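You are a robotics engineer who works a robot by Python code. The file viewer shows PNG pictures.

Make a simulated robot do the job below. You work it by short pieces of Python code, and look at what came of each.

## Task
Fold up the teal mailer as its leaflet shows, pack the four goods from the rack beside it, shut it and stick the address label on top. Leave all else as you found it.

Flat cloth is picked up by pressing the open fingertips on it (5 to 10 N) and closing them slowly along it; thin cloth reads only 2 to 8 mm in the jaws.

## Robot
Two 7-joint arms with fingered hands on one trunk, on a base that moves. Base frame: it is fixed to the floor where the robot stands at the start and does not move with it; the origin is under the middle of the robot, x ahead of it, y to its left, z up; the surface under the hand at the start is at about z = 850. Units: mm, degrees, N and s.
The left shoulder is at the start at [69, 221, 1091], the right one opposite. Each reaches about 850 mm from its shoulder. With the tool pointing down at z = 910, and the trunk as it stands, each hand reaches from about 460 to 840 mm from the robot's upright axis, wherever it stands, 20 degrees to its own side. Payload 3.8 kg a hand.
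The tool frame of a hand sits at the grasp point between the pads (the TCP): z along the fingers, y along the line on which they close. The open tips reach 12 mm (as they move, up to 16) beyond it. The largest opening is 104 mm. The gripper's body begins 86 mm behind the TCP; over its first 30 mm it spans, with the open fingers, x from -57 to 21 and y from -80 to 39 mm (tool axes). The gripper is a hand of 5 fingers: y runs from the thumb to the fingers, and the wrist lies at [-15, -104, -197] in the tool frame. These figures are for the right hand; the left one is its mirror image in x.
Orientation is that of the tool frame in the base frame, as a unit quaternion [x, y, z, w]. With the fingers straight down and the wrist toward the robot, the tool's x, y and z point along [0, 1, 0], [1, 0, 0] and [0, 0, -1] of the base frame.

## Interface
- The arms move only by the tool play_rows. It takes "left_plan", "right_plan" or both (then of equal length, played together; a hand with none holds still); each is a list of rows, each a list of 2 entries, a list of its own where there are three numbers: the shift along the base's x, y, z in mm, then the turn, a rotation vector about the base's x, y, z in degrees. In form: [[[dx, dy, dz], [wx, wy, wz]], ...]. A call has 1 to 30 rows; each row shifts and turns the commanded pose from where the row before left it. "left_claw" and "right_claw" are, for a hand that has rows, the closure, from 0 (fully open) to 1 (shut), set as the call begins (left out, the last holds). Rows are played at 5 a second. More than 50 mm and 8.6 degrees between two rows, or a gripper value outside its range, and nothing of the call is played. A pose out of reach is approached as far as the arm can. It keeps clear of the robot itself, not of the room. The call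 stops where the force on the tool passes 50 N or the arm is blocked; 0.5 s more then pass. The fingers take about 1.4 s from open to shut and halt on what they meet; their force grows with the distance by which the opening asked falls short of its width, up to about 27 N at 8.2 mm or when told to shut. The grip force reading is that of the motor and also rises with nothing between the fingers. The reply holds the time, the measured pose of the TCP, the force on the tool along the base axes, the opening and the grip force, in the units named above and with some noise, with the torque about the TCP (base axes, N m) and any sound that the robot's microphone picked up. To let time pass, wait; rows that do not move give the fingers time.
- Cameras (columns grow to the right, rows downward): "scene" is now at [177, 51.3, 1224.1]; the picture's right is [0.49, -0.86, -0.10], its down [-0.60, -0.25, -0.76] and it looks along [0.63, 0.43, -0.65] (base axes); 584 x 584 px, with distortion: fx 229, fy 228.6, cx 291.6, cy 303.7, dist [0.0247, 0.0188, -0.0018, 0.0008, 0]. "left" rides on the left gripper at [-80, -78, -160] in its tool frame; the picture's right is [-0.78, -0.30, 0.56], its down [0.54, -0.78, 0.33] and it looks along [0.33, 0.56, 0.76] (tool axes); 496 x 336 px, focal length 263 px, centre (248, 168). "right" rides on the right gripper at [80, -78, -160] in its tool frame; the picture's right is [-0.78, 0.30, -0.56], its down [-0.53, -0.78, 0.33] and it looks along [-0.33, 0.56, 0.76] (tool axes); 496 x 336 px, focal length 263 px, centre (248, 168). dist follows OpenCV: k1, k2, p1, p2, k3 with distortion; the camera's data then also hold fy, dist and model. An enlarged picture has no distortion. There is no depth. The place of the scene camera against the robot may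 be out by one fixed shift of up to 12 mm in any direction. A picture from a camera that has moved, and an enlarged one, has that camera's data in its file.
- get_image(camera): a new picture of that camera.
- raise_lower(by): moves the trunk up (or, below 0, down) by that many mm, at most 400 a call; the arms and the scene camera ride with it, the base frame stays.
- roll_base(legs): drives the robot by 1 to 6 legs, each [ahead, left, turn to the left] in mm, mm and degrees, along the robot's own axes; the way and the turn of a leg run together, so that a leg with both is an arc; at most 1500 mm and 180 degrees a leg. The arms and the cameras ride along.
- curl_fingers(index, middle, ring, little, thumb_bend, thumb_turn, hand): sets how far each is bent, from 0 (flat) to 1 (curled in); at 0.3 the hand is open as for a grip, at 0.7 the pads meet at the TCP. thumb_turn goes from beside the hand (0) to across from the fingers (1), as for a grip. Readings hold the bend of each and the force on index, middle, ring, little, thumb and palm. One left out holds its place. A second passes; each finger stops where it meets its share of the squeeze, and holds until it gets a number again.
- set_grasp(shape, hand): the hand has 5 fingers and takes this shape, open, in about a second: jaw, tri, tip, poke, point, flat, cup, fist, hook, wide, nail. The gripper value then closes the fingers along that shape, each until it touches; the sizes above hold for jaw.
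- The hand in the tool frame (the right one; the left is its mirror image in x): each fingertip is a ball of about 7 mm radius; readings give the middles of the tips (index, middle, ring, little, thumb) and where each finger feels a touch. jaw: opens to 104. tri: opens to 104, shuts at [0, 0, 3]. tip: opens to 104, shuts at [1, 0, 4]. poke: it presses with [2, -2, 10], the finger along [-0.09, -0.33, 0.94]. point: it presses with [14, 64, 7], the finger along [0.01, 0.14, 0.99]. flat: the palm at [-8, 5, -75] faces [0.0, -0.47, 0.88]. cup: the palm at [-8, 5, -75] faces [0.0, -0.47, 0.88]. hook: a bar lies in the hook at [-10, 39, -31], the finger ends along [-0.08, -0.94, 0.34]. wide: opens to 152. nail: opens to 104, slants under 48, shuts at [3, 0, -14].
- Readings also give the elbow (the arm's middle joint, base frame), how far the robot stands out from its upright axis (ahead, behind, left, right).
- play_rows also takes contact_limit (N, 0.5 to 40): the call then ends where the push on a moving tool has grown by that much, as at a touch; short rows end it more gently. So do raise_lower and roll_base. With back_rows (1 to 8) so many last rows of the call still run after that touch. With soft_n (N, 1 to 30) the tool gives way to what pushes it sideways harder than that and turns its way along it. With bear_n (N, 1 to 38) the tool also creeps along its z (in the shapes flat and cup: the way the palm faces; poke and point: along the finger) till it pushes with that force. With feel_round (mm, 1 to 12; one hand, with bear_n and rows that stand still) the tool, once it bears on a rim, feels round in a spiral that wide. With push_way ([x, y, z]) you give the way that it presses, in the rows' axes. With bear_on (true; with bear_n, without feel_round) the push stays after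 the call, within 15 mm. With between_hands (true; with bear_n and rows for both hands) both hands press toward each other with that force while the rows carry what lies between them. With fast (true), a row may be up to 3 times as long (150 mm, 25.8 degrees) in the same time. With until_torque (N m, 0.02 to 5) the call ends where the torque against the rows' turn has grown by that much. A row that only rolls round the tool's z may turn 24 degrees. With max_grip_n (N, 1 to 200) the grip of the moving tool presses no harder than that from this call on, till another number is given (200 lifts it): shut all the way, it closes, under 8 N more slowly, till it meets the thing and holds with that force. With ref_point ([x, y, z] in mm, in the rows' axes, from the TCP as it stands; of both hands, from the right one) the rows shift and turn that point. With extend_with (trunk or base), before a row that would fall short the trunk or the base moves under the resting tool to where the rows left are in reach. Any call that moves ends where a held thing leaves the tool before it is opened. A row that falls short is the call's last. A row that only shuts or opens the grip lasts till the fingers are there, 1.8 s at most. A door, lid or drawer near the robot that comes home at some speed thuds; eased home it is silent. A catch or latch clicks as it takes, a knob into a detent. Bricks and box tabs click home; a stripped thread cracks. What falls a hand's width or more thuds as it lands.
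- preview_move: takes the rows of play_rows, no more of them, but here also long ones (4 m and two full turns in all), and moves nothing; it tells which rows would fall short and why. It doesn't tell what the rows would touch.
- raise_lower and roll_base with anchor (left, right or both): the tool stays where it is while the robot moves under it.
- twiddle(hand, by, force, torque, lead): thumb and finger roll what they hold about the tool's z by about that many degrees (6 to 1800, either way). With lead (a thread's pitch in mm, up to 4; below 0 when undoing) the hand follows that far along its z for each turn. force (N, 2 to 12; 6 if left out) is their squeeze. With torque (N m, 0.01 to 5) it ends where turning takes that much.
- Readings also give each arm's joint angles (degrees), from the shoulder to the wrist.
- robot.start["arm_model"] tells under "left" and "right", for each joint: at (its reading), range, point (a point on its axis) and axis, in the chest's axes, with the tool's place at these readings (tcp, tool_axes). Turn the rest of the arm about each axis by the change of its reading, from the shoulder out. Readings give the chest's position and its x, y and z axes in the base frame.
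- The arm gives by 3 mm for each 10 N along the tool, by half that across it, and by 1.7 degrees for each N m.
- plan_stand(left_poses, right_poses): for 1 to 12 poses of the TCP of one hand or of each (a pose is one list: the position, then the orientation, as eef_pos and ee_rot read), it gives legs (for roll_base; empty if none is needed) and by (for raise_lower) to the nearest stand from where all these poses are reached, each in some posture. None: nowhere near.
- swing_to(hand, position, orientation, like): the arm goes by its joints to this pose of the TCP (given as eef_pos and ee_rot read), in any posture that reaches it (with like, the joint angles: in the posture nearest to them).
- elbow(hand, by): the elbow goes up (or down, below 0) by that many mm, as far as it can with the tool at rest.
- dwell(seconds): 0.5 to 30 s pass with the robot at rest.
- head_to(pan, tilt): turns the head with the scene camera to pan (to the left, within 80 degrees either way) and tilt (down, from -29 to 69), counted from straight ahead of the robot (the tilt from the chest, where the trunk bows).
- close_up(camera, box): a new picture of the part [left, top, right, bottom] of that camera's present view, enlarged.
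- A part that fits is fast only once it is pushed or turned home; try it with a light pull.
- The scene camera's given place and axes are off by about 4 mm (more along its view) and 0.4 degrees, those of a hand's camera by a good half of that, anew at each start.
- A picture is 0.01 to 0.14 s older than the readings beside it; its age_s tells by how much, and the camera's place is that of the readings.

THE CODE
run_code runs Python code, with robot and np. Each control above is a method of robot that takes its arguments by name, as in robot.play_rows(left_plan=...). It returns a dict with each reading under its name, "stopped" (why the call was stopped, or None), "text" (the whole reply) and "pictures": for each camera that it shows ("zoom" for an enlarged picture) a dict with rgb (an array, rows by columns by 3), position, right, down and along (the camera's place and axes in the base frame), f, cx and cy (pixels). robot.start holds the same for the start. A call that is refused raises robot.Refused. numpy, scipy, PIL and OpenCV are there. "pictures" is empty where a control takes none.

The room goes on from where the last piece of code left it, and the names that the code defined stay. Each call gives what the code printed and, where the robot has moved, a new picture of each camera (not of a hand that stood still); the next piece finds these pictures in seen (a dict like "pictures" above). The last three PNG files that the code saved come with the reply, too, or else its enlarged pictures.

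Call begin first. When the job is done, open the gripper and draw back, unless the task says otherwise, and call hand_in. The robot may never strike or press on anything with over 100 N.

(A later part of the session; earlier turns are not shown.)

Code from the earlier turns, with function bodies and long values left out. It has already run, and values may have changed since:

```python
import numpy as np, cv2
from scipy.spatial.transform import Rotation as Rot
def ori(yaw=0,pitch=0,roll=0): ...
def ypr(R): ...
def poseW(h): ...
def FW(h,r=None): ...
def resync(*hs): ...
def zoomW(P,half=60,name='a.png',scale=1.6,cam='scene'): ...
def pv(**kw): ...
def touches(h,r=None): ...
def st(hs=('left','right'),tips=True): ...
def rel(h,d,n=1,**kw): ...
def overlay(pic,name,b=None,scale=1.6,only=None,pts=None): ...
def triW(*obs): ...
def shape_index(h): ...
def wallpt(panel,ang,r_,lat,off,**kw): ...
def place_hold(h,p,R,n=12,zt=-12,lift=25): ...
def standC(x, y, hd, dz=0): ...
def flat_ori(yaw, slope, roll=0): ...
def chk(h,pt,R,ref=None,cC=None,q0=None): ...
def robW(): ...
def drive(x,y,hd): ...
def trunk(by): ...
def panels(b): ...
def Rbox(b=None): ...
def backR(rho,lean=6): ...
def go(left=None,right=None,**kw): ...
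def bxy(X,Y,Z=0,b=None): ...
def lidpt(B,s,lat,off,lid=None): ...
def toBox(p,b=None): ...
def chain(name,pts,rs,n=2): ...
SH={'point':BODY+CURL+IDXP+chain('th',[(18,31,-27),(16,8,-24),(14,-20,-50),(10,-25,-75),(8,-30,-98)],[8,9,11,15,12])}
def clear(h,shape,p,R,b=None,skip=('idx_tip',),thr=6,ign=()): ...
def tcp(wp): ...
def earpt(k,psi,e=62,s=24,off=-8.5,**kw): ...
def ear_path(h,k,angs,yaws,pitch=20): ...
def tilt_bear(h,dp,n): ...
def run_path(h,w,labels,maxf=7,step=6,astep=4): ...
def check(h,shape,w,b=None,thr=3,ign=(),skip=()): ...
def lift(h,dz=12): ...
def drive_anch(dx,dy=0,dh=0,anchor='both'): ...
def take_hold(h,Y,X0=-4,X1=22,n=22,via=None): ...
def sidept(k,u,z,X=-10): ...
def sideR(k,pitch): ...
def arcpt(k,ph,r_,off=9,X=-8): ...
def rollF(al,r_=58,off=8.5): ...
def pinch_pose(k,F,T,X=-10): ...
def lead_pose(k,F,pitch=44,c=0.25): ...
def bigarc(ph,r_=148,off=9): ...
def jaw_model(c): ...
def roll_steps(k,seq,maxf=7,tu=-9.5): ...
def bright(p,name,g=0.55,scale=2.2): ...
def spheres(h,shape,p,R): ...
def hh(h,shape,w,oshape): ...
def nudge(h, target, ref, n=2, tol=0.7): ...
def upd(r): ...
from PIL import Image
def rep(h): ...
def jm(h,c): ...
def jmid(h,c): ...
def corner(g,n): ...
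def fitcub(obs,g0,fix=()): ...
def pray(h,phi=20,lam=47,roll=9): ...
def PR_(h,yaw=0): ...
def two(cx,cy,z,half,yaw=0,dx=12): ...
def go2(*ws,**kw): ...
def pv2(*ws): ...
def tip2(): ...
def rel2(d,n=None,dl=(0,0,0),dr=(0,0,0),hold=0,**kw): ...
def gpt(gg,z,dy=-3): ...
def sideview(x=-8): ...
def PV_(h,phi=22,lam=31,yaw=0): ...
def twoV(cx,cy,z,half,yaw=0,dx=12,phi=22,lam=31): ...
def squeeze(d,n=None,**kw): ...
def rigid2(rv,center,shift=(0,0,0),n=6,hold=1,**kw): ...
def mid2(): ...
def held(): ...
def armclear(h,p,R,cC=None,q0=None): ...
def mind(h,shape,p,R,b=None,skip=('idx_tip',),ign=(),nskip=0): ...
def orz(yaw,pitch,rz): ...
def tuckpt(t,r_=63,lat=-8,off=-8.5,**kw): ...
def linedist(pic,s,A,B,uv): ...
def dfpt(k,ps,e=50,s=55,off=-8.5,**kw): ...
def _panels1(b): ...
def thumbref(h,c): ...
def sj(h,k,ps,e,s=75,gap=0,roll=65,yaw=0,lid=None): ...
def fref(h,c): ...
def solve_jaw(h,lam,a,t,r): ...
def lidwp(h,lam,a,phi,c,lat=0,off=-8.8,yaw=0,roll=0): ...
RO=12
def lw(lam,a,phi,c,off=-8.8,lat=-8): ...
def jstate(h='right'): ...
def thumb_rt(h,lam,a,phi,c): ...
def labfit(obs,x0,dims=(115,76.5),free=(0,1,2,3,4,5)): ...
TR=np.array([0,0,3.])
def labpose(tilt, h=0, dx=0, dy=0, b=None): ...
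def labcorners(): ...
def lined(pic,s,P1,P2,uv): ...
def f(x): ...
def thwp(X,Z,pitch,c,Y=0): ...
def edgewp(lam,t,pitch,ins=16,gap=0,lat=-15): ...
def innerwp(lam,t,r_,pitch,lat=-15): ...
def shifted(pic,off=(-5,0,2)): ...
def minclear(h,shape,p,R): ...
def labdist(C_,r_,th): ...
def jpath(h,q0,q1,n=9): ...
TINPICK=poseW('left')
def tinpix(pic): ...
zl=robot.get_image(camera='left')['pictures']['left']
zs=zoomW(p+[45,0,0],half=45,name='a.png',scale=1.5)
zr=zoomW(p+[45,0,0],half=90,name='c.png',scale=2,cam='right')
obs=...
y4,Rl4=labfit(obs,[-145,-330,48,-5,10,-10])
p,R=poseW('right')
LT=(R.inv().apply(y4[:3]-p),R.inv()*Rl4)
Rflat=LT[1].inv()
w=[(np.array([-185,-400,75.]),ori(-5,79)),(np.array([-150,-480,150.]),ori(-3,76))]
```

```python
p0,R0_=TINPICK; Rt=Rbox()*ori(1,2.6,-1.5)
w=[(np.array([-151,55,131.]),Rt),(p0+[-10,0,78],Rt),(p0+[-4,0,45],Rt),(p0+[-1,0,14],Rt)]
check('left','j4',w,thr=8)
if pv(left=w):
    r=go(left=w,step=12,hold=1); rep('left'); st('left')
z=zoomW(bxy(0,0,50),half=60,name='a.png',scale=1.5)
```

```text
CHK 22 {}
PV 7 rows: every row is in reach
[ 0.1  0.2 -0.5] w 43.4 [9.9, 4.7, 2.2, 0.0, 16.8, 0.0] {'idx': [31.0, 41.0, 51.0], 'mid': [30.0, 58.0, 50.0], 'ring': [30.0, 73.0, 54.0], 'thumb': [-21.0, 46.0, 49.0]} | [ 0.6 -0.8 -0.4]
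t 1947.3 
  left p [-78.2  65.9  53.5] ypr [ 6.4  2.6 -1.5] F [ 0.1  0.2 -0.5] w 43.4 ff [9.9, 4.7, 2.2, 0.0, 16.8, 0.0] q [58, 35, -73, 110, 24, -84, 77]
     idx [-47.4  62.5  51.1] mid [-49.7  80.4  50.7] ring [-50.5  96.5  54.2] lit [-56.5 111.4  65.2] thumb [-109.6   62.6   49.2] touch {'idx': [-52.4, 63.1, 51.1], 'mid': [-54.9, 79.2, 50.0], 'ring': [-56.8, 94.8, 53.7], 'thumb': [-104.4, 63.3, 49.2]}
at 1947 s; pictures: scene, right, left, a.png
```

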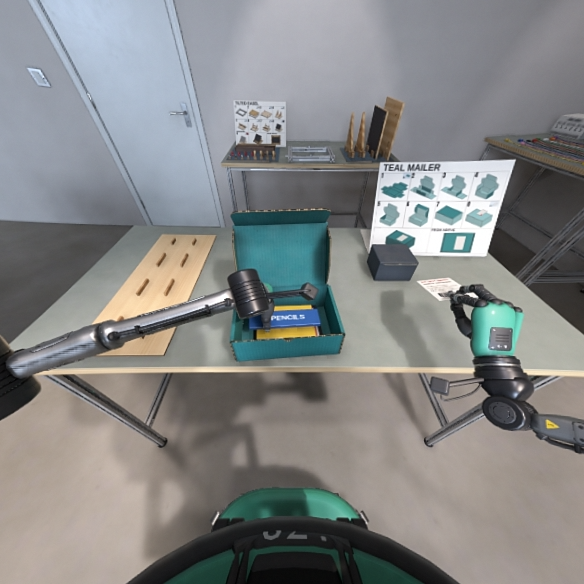

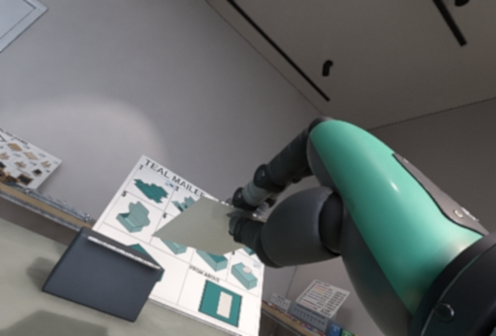

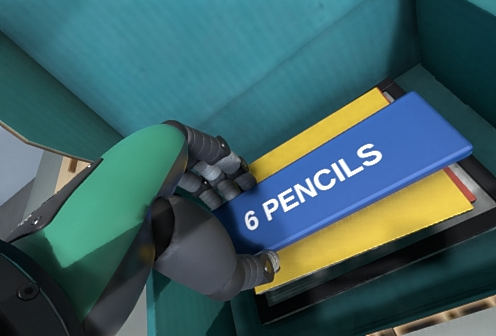

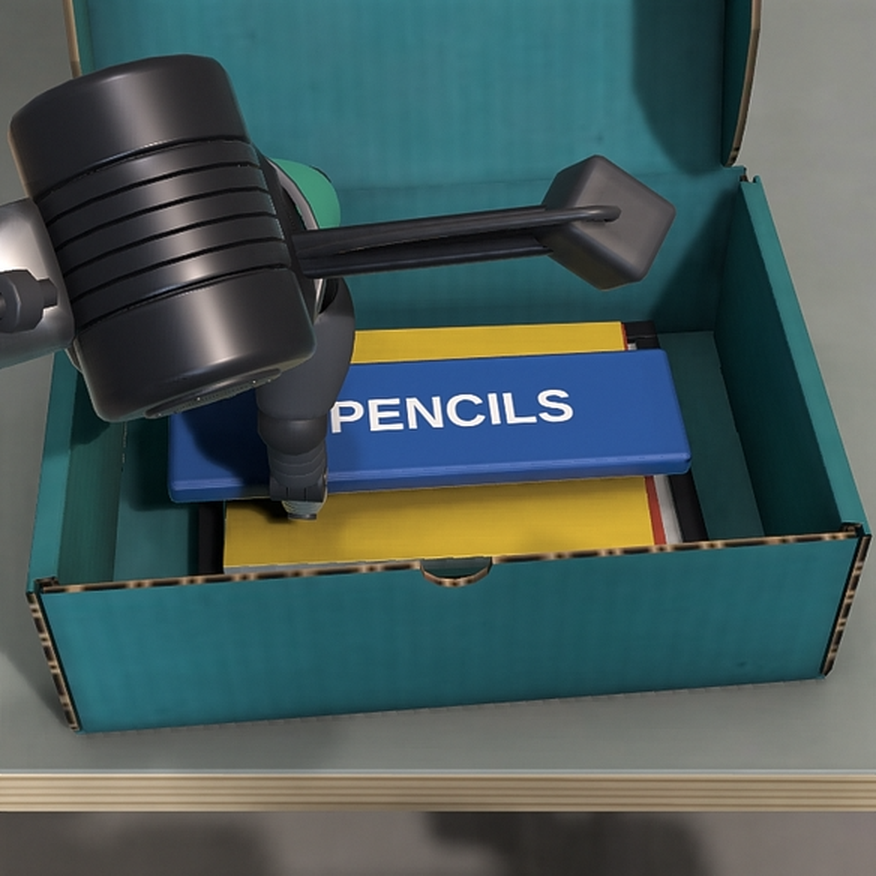

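```python
resync('left')
r=go(left=[(p0+[0,0,6],Rt)],step=4)
r=go(left=[(p0+[0,0,0.3],Rt)],step=1.5,hold=2); rep('left'); print(poseW('left')[0])
r=rel('left',[0,0,0],n=6,left_claw=0.38,max_grip_n=200); rep('left')
p,R=poseW('left')
w=[(p+[0,0,25],R),(p+[-10,0,70],R),(p+[-45,0,130],R),(p+[-70,120,190],R)]
check('left','j4',w,thr=8)
if pv(left=w):
    r=go(left=w[:1],step=6); r=go(left=w[1:],step=25); st('left')
z=zoomW(bxy(0,0,50),half=60,name='a.png',scale=1.5)
```

```text
[-0.   1.2 -0.3] w 43.5 [10.1, 5.5, 1.9, 0.0, 17.5, 0.0] {'idx': [29.0, 36.0, 37.0], 'mid': [28.0, 52.0, 38.0], 'ring': [29.0, 70.0, 41.0], 'thumb': [-23.0, 40.0, 37.0]} | [-0.8  0.2  0. ]
[-79.6  60.7  40.9]
[ 0.2 -0.   0.4] w 64.0 [0.0, 0.1, 0.1, 0.0, 0.1, 0.0] {} | [-0.1 -0.1 -0.3]
CHK 25 {}
PV 7 rows: every row is in reach
t 1955.9 
  left p [-151.6  180.   231.1] ypr [ 5.8  2.7 -1.6] F [-0.7  1.1  0.1] w 64.1 ff [0.0, 0.0, 0.0, 0.0, 0.0, 0.0] q [65, 61, -50, 137, 53, -96, 68]
     idx [-112.   177.9  228.2] mid [-114.1  195.2  228.8] ring [-115.6  210.8  231.3] lit [-114.7  227.5  243.9] thumb [-192.2  175.9  225.9] touch {}
at 1956 s; pictures: scene, left, a.png
```

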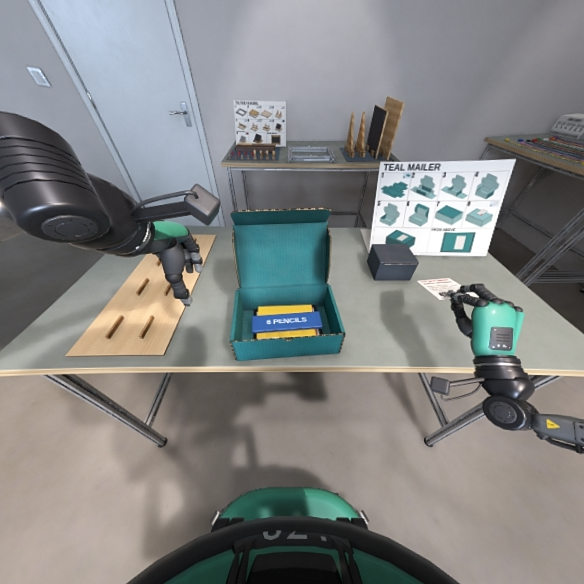

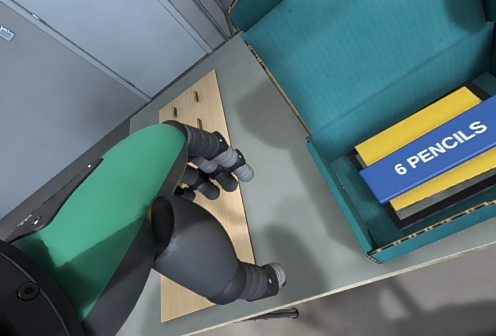

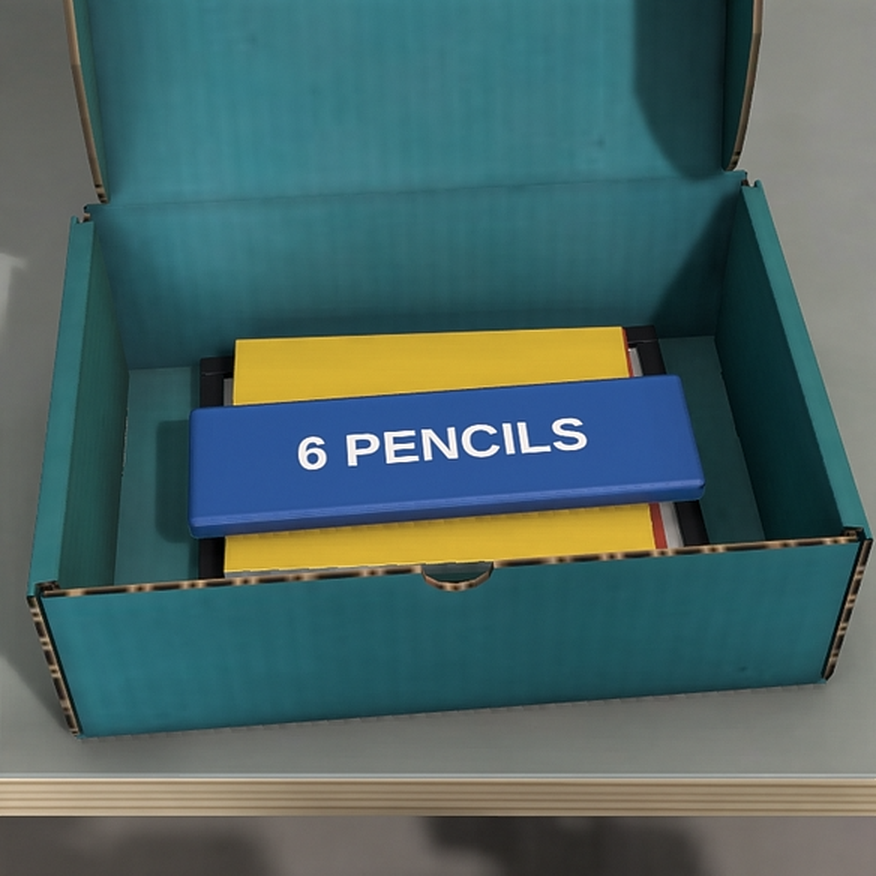

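```python
w=[(np.array([-120,340,250.]),ori(0,8))]
if pv(left=w): r=go(left=w,step=30)
drive(-560,-120,0)
def labW(far,tilt,yaw=0):
    Rlab=Rot.from_euler('z',yaw,degrees=True)*Rot.from_euler('y',tilt,degrees=True); Rh=Rlab*LT[1].inv()
    return (np.array(far,float),Rh,LT[0]+LT[1].apply([57.5,0,0]))
wp=labW([150,-329.3,105],29); print(ypr(wp[1]), wp[0]-wp[1].apply(wp[2]))
w=[labW([60,-400,125],25),wp]
print(SH.keys())
check('right','j8',w,thr=15,ign=('label',)); 
if pv(right=w):
    r=go(right=w,step=15,astep=3,hold=1); st('right')
p,R=poseW('right')
zs=zoomW(p+[60,0,-40],half=45,name='a.png',scale=1.5)
zr=zoomW(p+[45,0,-30],half=100,name='c.png',scale=2,cam='right')
```

```text
PV 4 rows: every row is in reach
robot [-566.8 -121.4   -0. ]
[-24.4  62.5  21.5] [  59.7 -327.5  154.7]
dict_keys(['point', 'jaw', 'flat', 'j7', 'j5', 'j0', 'j25', 'j3', 'j8', 'tri8', 'j4'])
CHK 18 {}
PV 6 rows: every row is in reach
t 1962.5 
  right p [  60.5 -331.   154.2] ypr [-24.8  62.5  21.8] F [-0.6  0.9  0.6] w 0.0 ff [4.5, 2.5, 0.0, 0.1, 6.9, 0.0] q [53, 52, -78, 102, -50, -64, 123]
     idx [  65.8 -321.9  156.1] mid [  65.3 -341.3  156.9] ring [  -3.2 -353.5  174.8] lit [  -8.7 -365.1  173.6] thumb [  60.  -329.8  147.4] touch {'idx': [62.7, -322.3, 151.9], 'mid': [62.8, -340.9, 152.1], 'thumb': [61.3, -329.5, 151.6]}
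at 1962 s; pictures: scene, right, left, a.png, c.png
```

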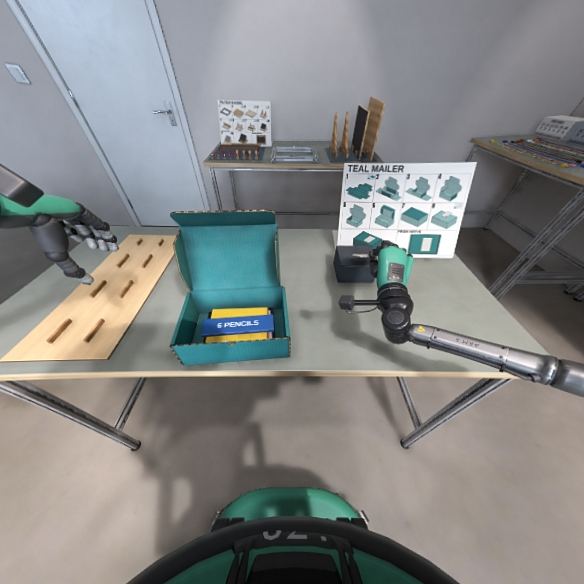

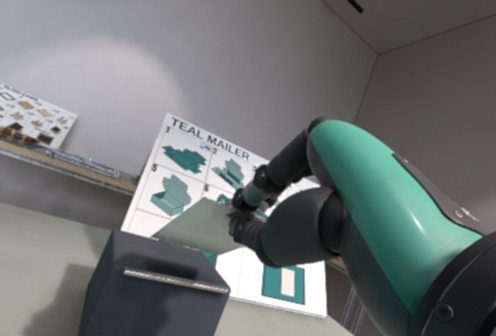

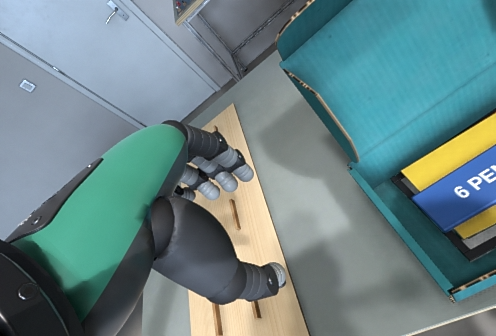

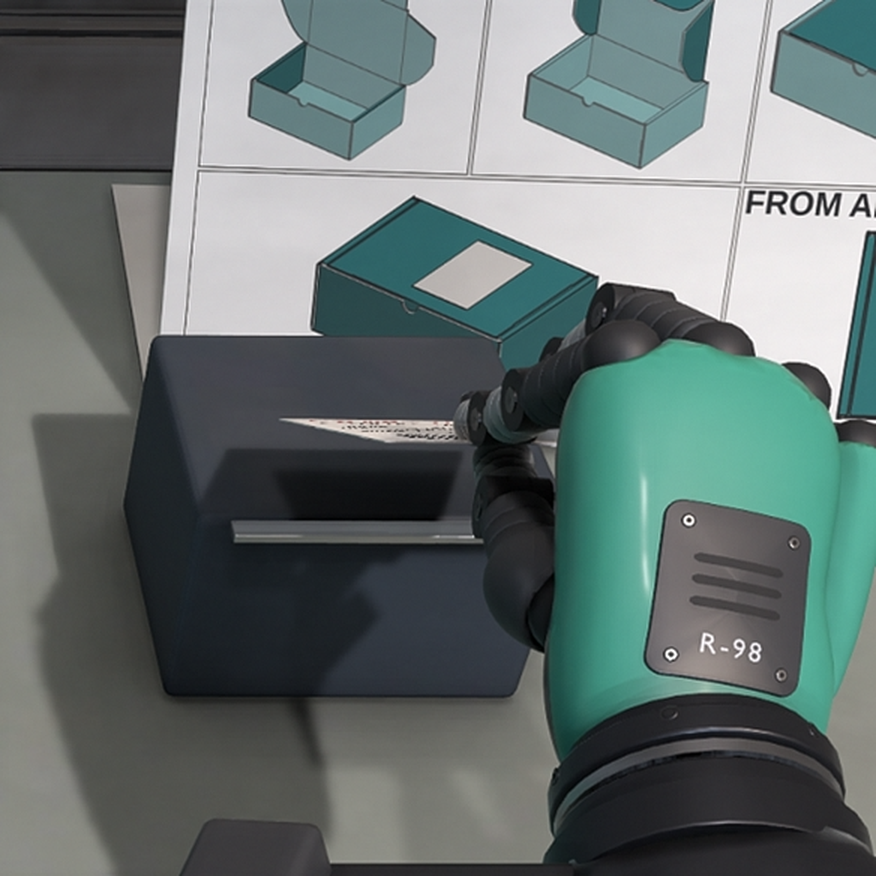

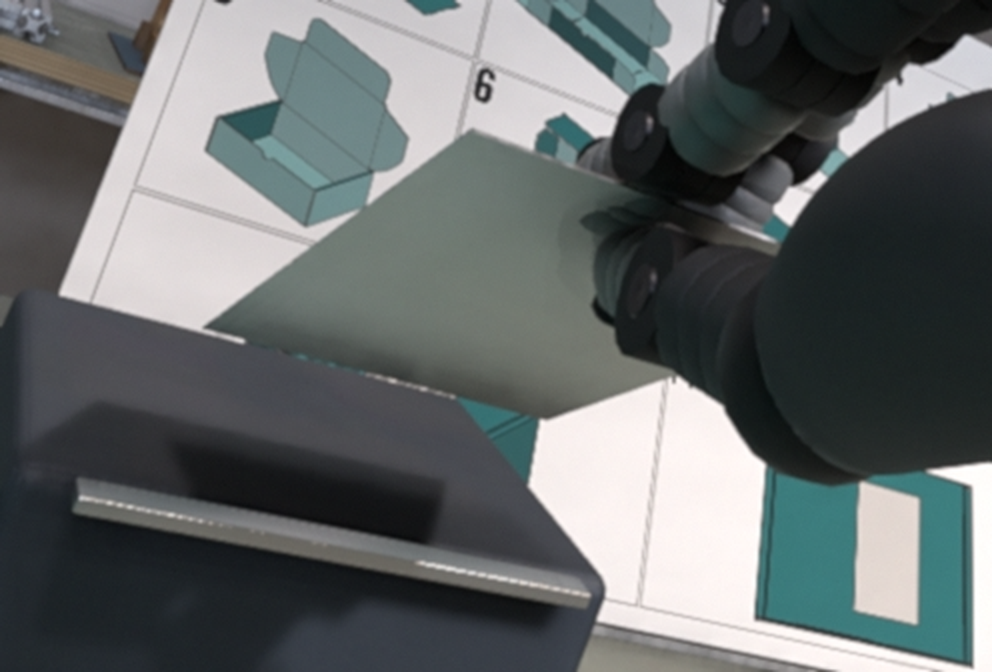

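```python
obs=[(shifted(zs),1.5,dict(BL=(278,419),FL=(385,442))),(zr,2,dict(FL=(472,128),BL=(203,327),BR=(547,420)))]
c0=p+R.apply(LT[0]); e0=(R*LT[1]).as_euler('ZYX',degrees=True); print(c0,e0)
y5,Rl5=labfit(obs,list(c0)+list(e0))
```

```text
[ 100.6 -332.8  132.4] [ 0.  29.   0.2]
label [ 100.5 -330.9  130.4   -0.3   30.6   -0.1] res [ 1. -2. -4. -0.  2.  1. -1.  1.  1.  0.]
at 1962 s; pictures: none, as the robot has not moved
```

```python
LT=(R.inv().apply(y5[:3]-p),R.inv()*Rl5)
s_=shifted(zs)
print('bar back-left',triW((s_,1.5,232,521),(zr,2,78,478)))
print('bar front-left top',triW((s_,1.5,232,533),(zr,2,76,493)))
print('bar front-left bottom',triW((s_,1.5,232,543),(zr,2,72,513)))
print('body back-left',triW((s_,1.5,155,338),(zr,2,20,295)))
print('body back-right',triW((s_,1.5,497,338),(zr,2,455,398)))
print('body front-left',triW((s_,1.5,200,515),(zr,2,25,470)))
```

```text
bar back-left (array([ 127.1, -278.6,   78. ]), array([0., 0.]))
bar front-left top (array([ 121.2, -278. ,   77.8]), array([0.2, 0.2]))
bar front-left bottom (array([ 119.6, -278.2,   75.2]), array([0.3, 0.3]))
body back-left (array([ 237.1, -269.6,   74.9]), array([0.1, 0.1]))
body back-right (array([ 232. , -384.8,   78.9]), array([1.5, 1.5]))
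body front-left (array([ 135.8, -271. ,   74. ]), array([0.6, 0.6]))
at 1962 s; pictures: none, as the robot has not moved
```

```python
Rh=labW([0,0,0],30)[1]; print(ypr(Rh))
far_ref=LT[0]+LT[1].apply([57.5,0,0]); Lp=np.linalg.norm(far_ref-TR); dY=(Rh.apply(far_ref-TR))[1]; print(Lp,Rh.apply(far_ref-TR))
def dpose(t,h=0): return (np.array([212-Lp*np.cos(np.radians(t)),-329.5-dY,76+h+Lp*np.sin(np.radians(t))]),Rh,TR)
w=[dpose(30,15),dpose(30,0),dpose(22),dpose(15),dpose(8),dpose(4),dpose(1.5)]
check('right','j8',w,thr=6,ign=('label',))
if pv(right=w):
    resync('right'); r=go(right=w[:1],step=15); 
    for wp in w[1:5]:
        r=go(right=[wp],step=4); print(poseW('right')[0],FW('right'),r['right_finger forces'])
p,R=poseW('right')
zs=zoomW(p+[45,0,0],half=45,name='a.png',scale=1.5)
zr=zoomW(p+[45,0,-10],half=100,name='c.png',scale=2,cam='right')
```

```text
[-25.3  63.   22.7]
101.01262925753208 [ 87.3   0.3 -50.8]
CHK 16 {}
PV 8 rows: every row is in reach
[ 122.6 -329.9  126.3] [-0.4 -0.1  0.2] [4.3, 2.6, 0.0, 0.1, 6.8, 0.0]
[ 115.  -328.6  114.6] [ 0.4 -0.4 -0.5] [4.3, 2.8, 0.0, 0.1, 6.9, 0.0]
[ 111.7 -328.7  104.5] [-0.1  0.6  0.3] [4.3, 2.9, 0.0, 0.1, 7.1, 0.0]
[ 108.7 -329.3   92.6] [ 0.2 -0.4  1.3] [4.5, 3.2, 0.0, 0.1, 7.3, 0.1]
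at 1969 s; pictures: scene, right, a.png, c.png
```

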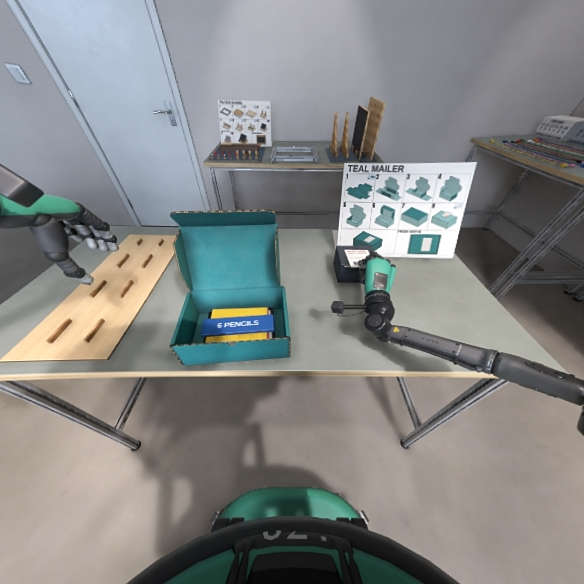

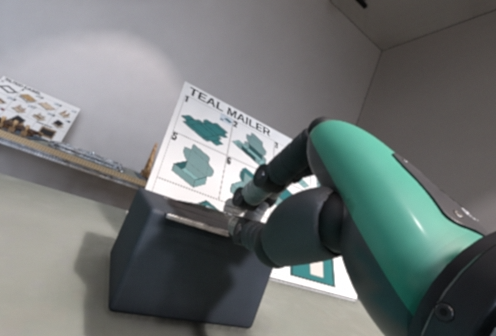

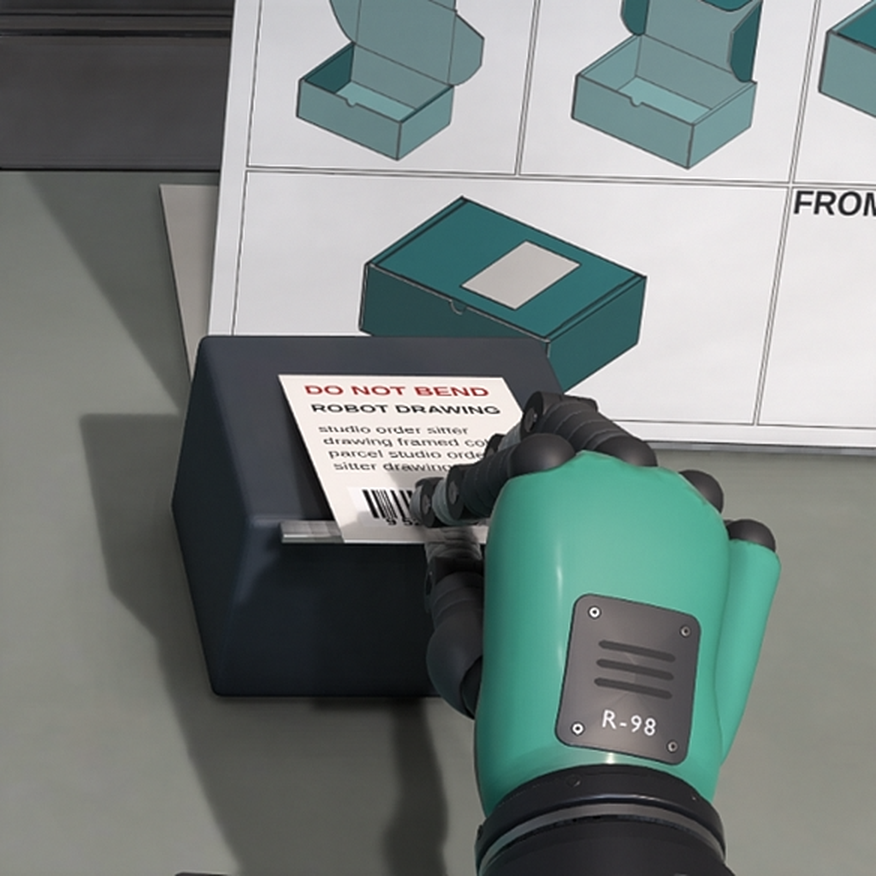

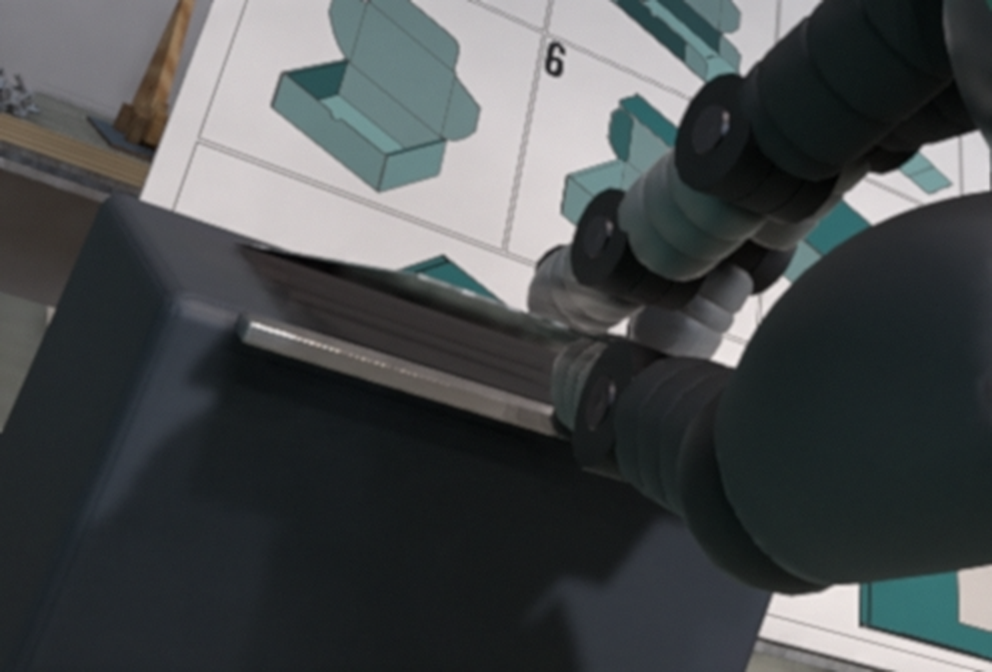

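```python
for t in (5,3,2):
    r=go(right=[dpose(t)],step=2,hold=1); print(poseW('right')[0],FW('right'),r['right_finger forces'],touches('right'))
zs=zoomW([155,-329,78],half=45,name='a.png',scale=1.5)
zr=zoomW([150,-329,78],half=100,name='c.png',scale=2,cam='right')
```

```text
[ 109.9 -328.7   85.8] [-0.7 -0.4  0.6] [4.4, 4.0, 0.0, 0.0, 7.7, 0.1] {'idx': [115.0, -320.6, 82.6], 'mid': [115.7, -339.4, 82.6], 'thumb': [107.2, -326.3, 82.7]}
[ 109.8 -328.1   82. ] [0.  1.  0.5] [4.2, 4.5, 0.0, 0.1, 7.8, 0.0] {'idx': [115.0, -320.4, 78.6], 'mid': [118.9, -339.3, 78.9], 'thumb': [104.4, -325.9, 80.0]}
[ 108.4 -329.7   79.4] [-1.2  0.5  1.8] [4.6, 5.2, 0.1, 0.0, 8.2, 0.0] {'idx': [114.0, -320.9, 76.1], 'mid': [117.5, -342.3, 76.0], 'thumb': [102.0, -327.4, 76.9]}
at 1972 s; pictures: scene, right, a.png, c.png
```

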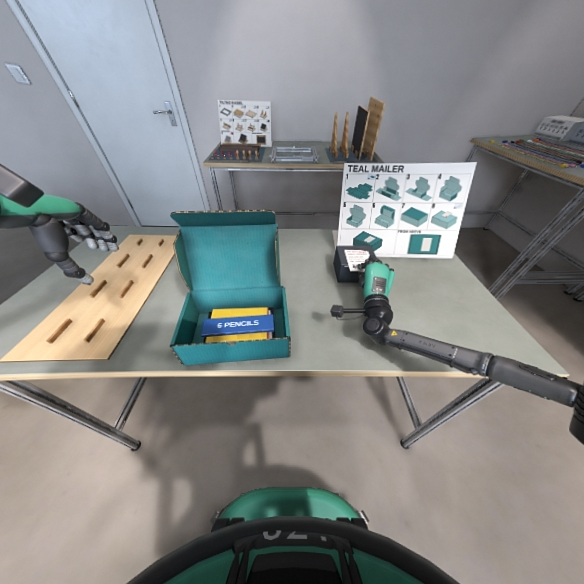

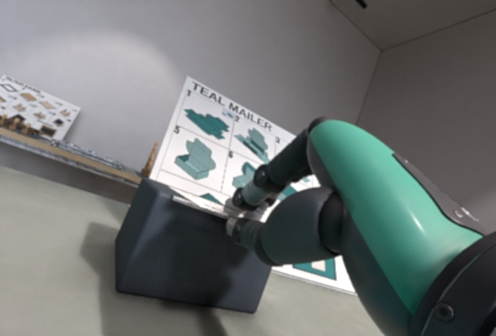

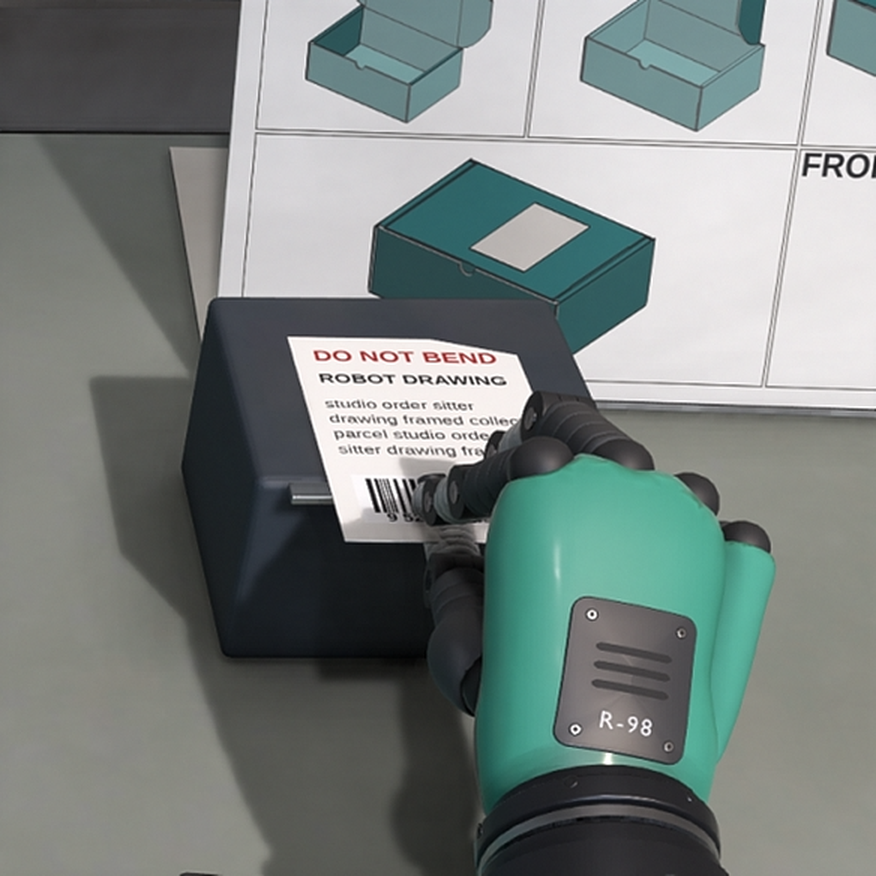

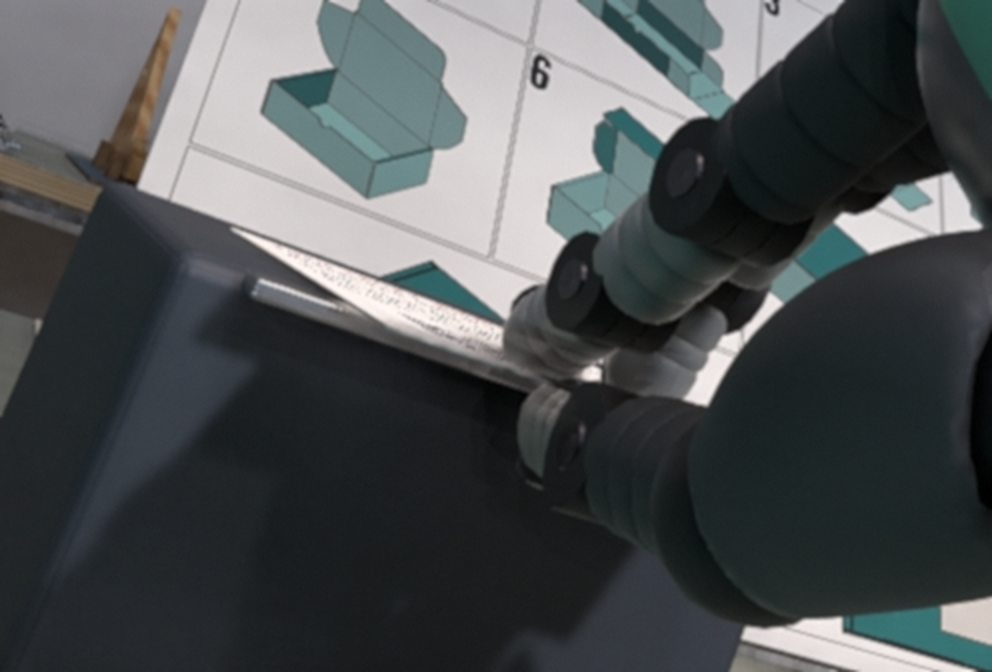

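```python
r=rel('right',[0,0,0],n=5,right_claw=1.0,max_grip_n=3); print(FW('right'),r['right_finger forces'])
r=rel('right',[0,0,0],n=5,right_claw=1.0,max_grip_n=1.2); print(FW('right'),r['right_finger forces'])
r=rel('right',[0,0,0],n=6,right_claw=0.82); print(FW('right'),r['right_finger forces'])
zs=zoomW([155,-329,78],half=45,name='a.png',scale=1.5)
zr=zoomW([150,-329,78],half=100,name='c.png',scale=2,cam='right')
```

```text
[0.  0.3 0.8] [3.9, 2.0, 0.0, 0.0, 5.0, 0.0]
[0.2 0.5 0.8] [3.0, 1.4, 0.0, 0.0, 3.2, 0.0]
[-0.5  0.2  0.3] [0.0, 0.1, 0.0, 0.1, 0.0, 0.0]
at 1977 s; pictures: scene, right, a.png, c.png
```

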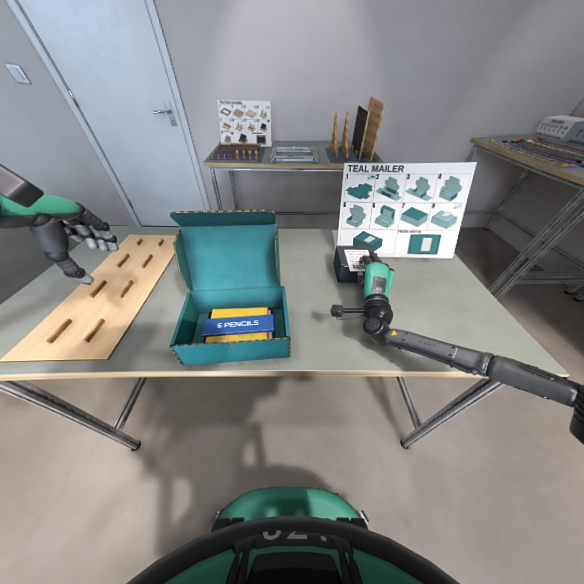

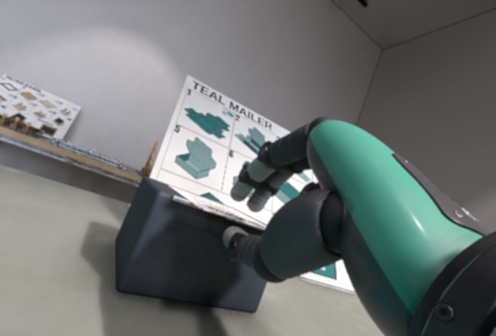

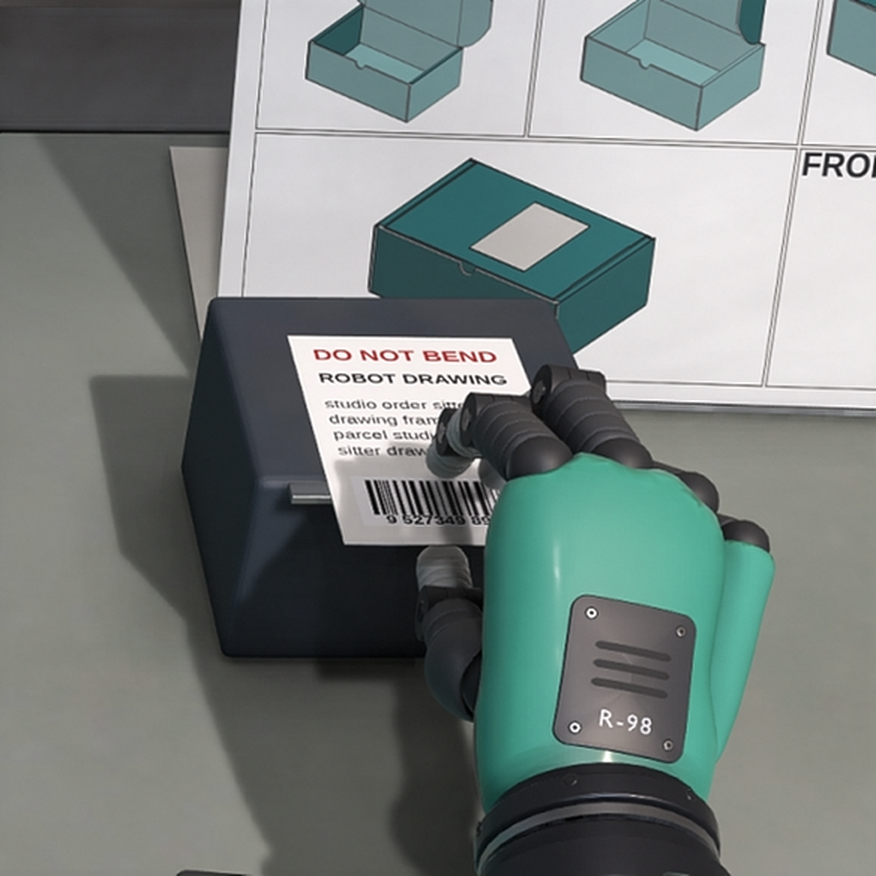

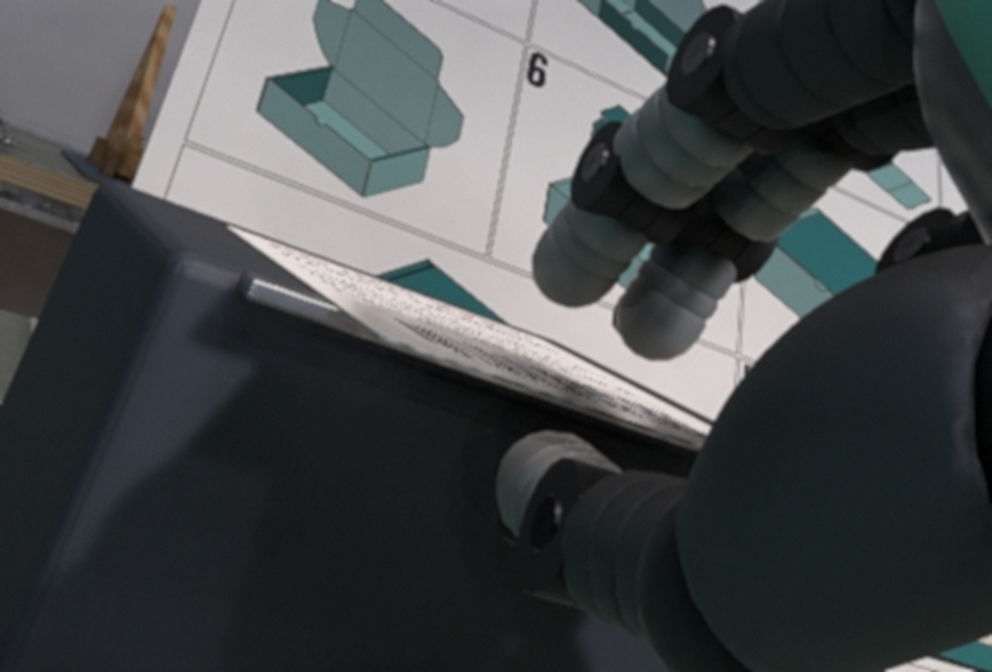

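```python
DPUT=poseW('right'); p,R=DPUT
r=rel('right',[-45,0,0],n=6)
w=[(np.array([20,-335,130.]),ori(-8,60,8)),(np.array([-40,-380,260.]),ori(0,35,0))]
if pv(right=w): r=go(right=w,step=25,astep=5); 
st()
zs=zoomW([155,-329,78],half=45,name='a.png',scale=1.5)
```

```text
PV 6 rows: every row is in reach
t 1981.0 
  left p [-109.1  218.6  251.2] ypr [ 0.1  8.1 -0.3] F [-0.3  0.2  0. ] w 64.1 ff [0.0, 0.1, 0.0, 0.1, 0.1, 0.0] q [56, 95, -42, 128, 71, -60, 41]
     idx [-69.9 212.7 251.9] mid [-70.3 230.1 252.8] ring [-70.6 245.7 255.7] lit [-69.2 262.  268.8] thumb [-149.3  218.6  242.2] touch {}
  right p [ -38.9 -378.7  259.4] ypr [-0.  34.8  0.2] F [-0.5 -0.5 -0.7] w 20.5 ff [0.0, 0.0, 0.0, 0.0, 0.0, 0.1] q [71, 84, -69, 134, 21, -52, 75]
     idx [ -23.5 -370.5  264.8] mid [ -23.3 -385.8  265. ] ring [ -75.3 -403.6  300.9] lit [ -81.2 -415.2  305.6] thumb [ -51.6 -378.7  248.9] touch {}
at 1981 s; pictures: scene, right, a.png
```

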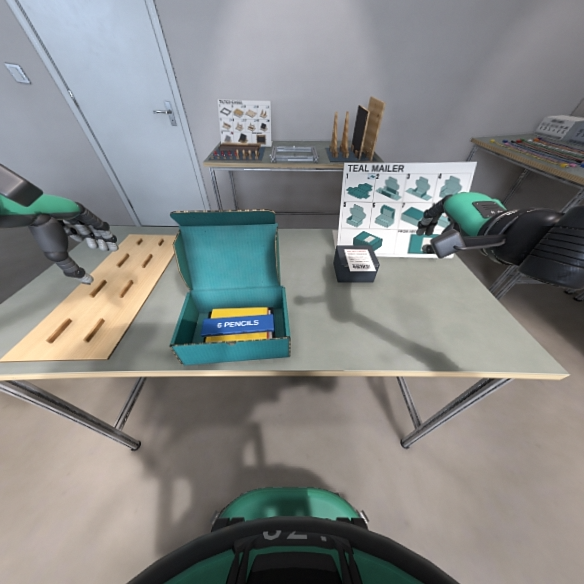

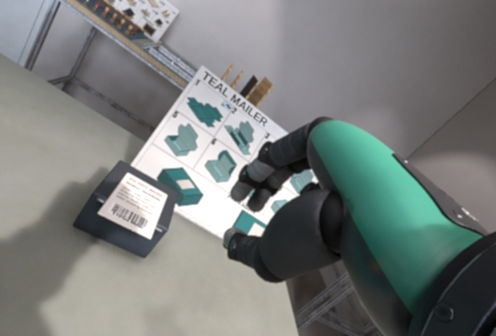

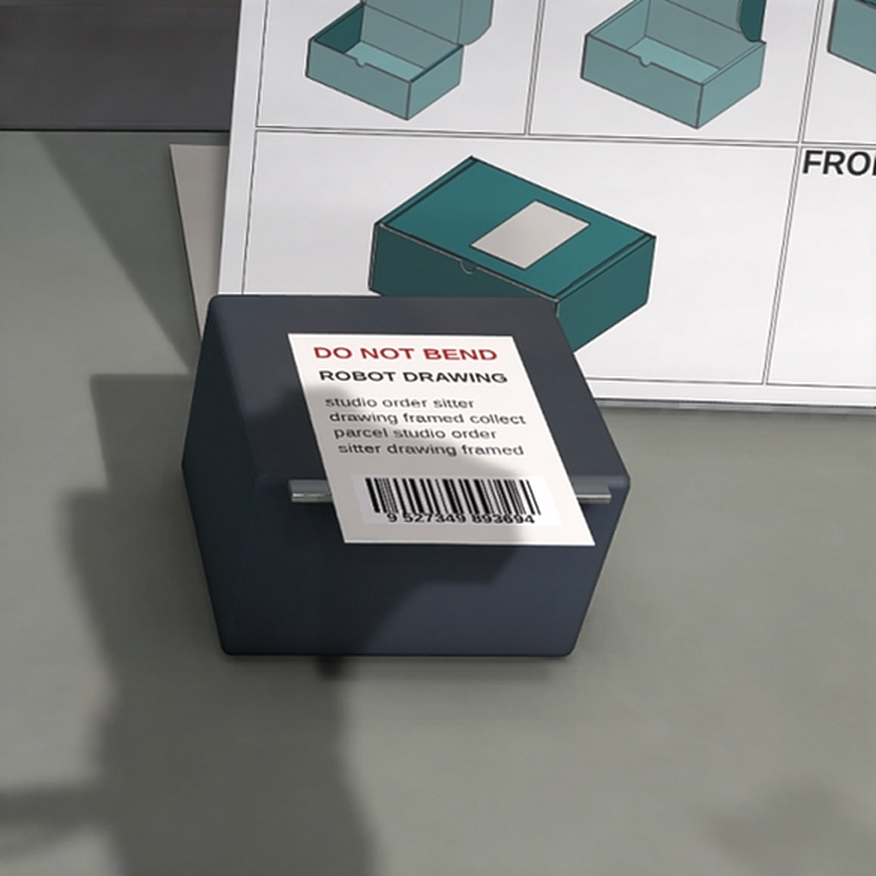

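```python
drive(-526,7,0)
r=upd(robot.set_grasp(shape='jaw',hand='right')); r=upd(robot.set_grasp(shape='point',hand='left')); resync()
r=rel('right',[0,0,0],n=2,right_claw=0.0,max_grip_n=200)
st()
z=zoomW(bxy(40,0,130),half=85,name='a.png',scale=1.7)
overlay(shifted(z),'b.png',scale=1.7)
print(RO)
```

```text
robot [-522.5    5.7    0.6]
t 1986.1 
  left p [-68.  347.1 251.6] ypr [ 0.4  8.  -0.2] F [ 0.7 -0.1 -0.1] w 0.1 ff [0.0, 0.1, 0.1, 0.0, 0.1, 0.0] q [56, 95, -42, 128, 71, -60, 41]
     idx [ -5.1 333.5 260.4] mid [-82.6 356.2 306.9] ring [-86.8 372.1 311.6] lit [-86.8 384.2 316.5] thumb [-41.5 329.8 282.4] touch {}
  right p [   2.9 -251.3  260.2] ypr [-0.  34.9  0.3] F [-0.3  0.5  0. ] w 98.7 ff [0.0, 0.0, 0.1, 0.0, 0.0, 0.0] q [71, 84, -68, 134, 21, -52, 74]
     idx [  52.5 -246.5  290.7] mid [  52.8 -262.5  291.6] ring [  51.9 -279.1  294.3] lit [  38.5 -293.7  307.5] thumb [ -45.5 -251.2  223.1] touch {}
12
at 1986 s; pictures: scene, right, left, a.png, b.png
```

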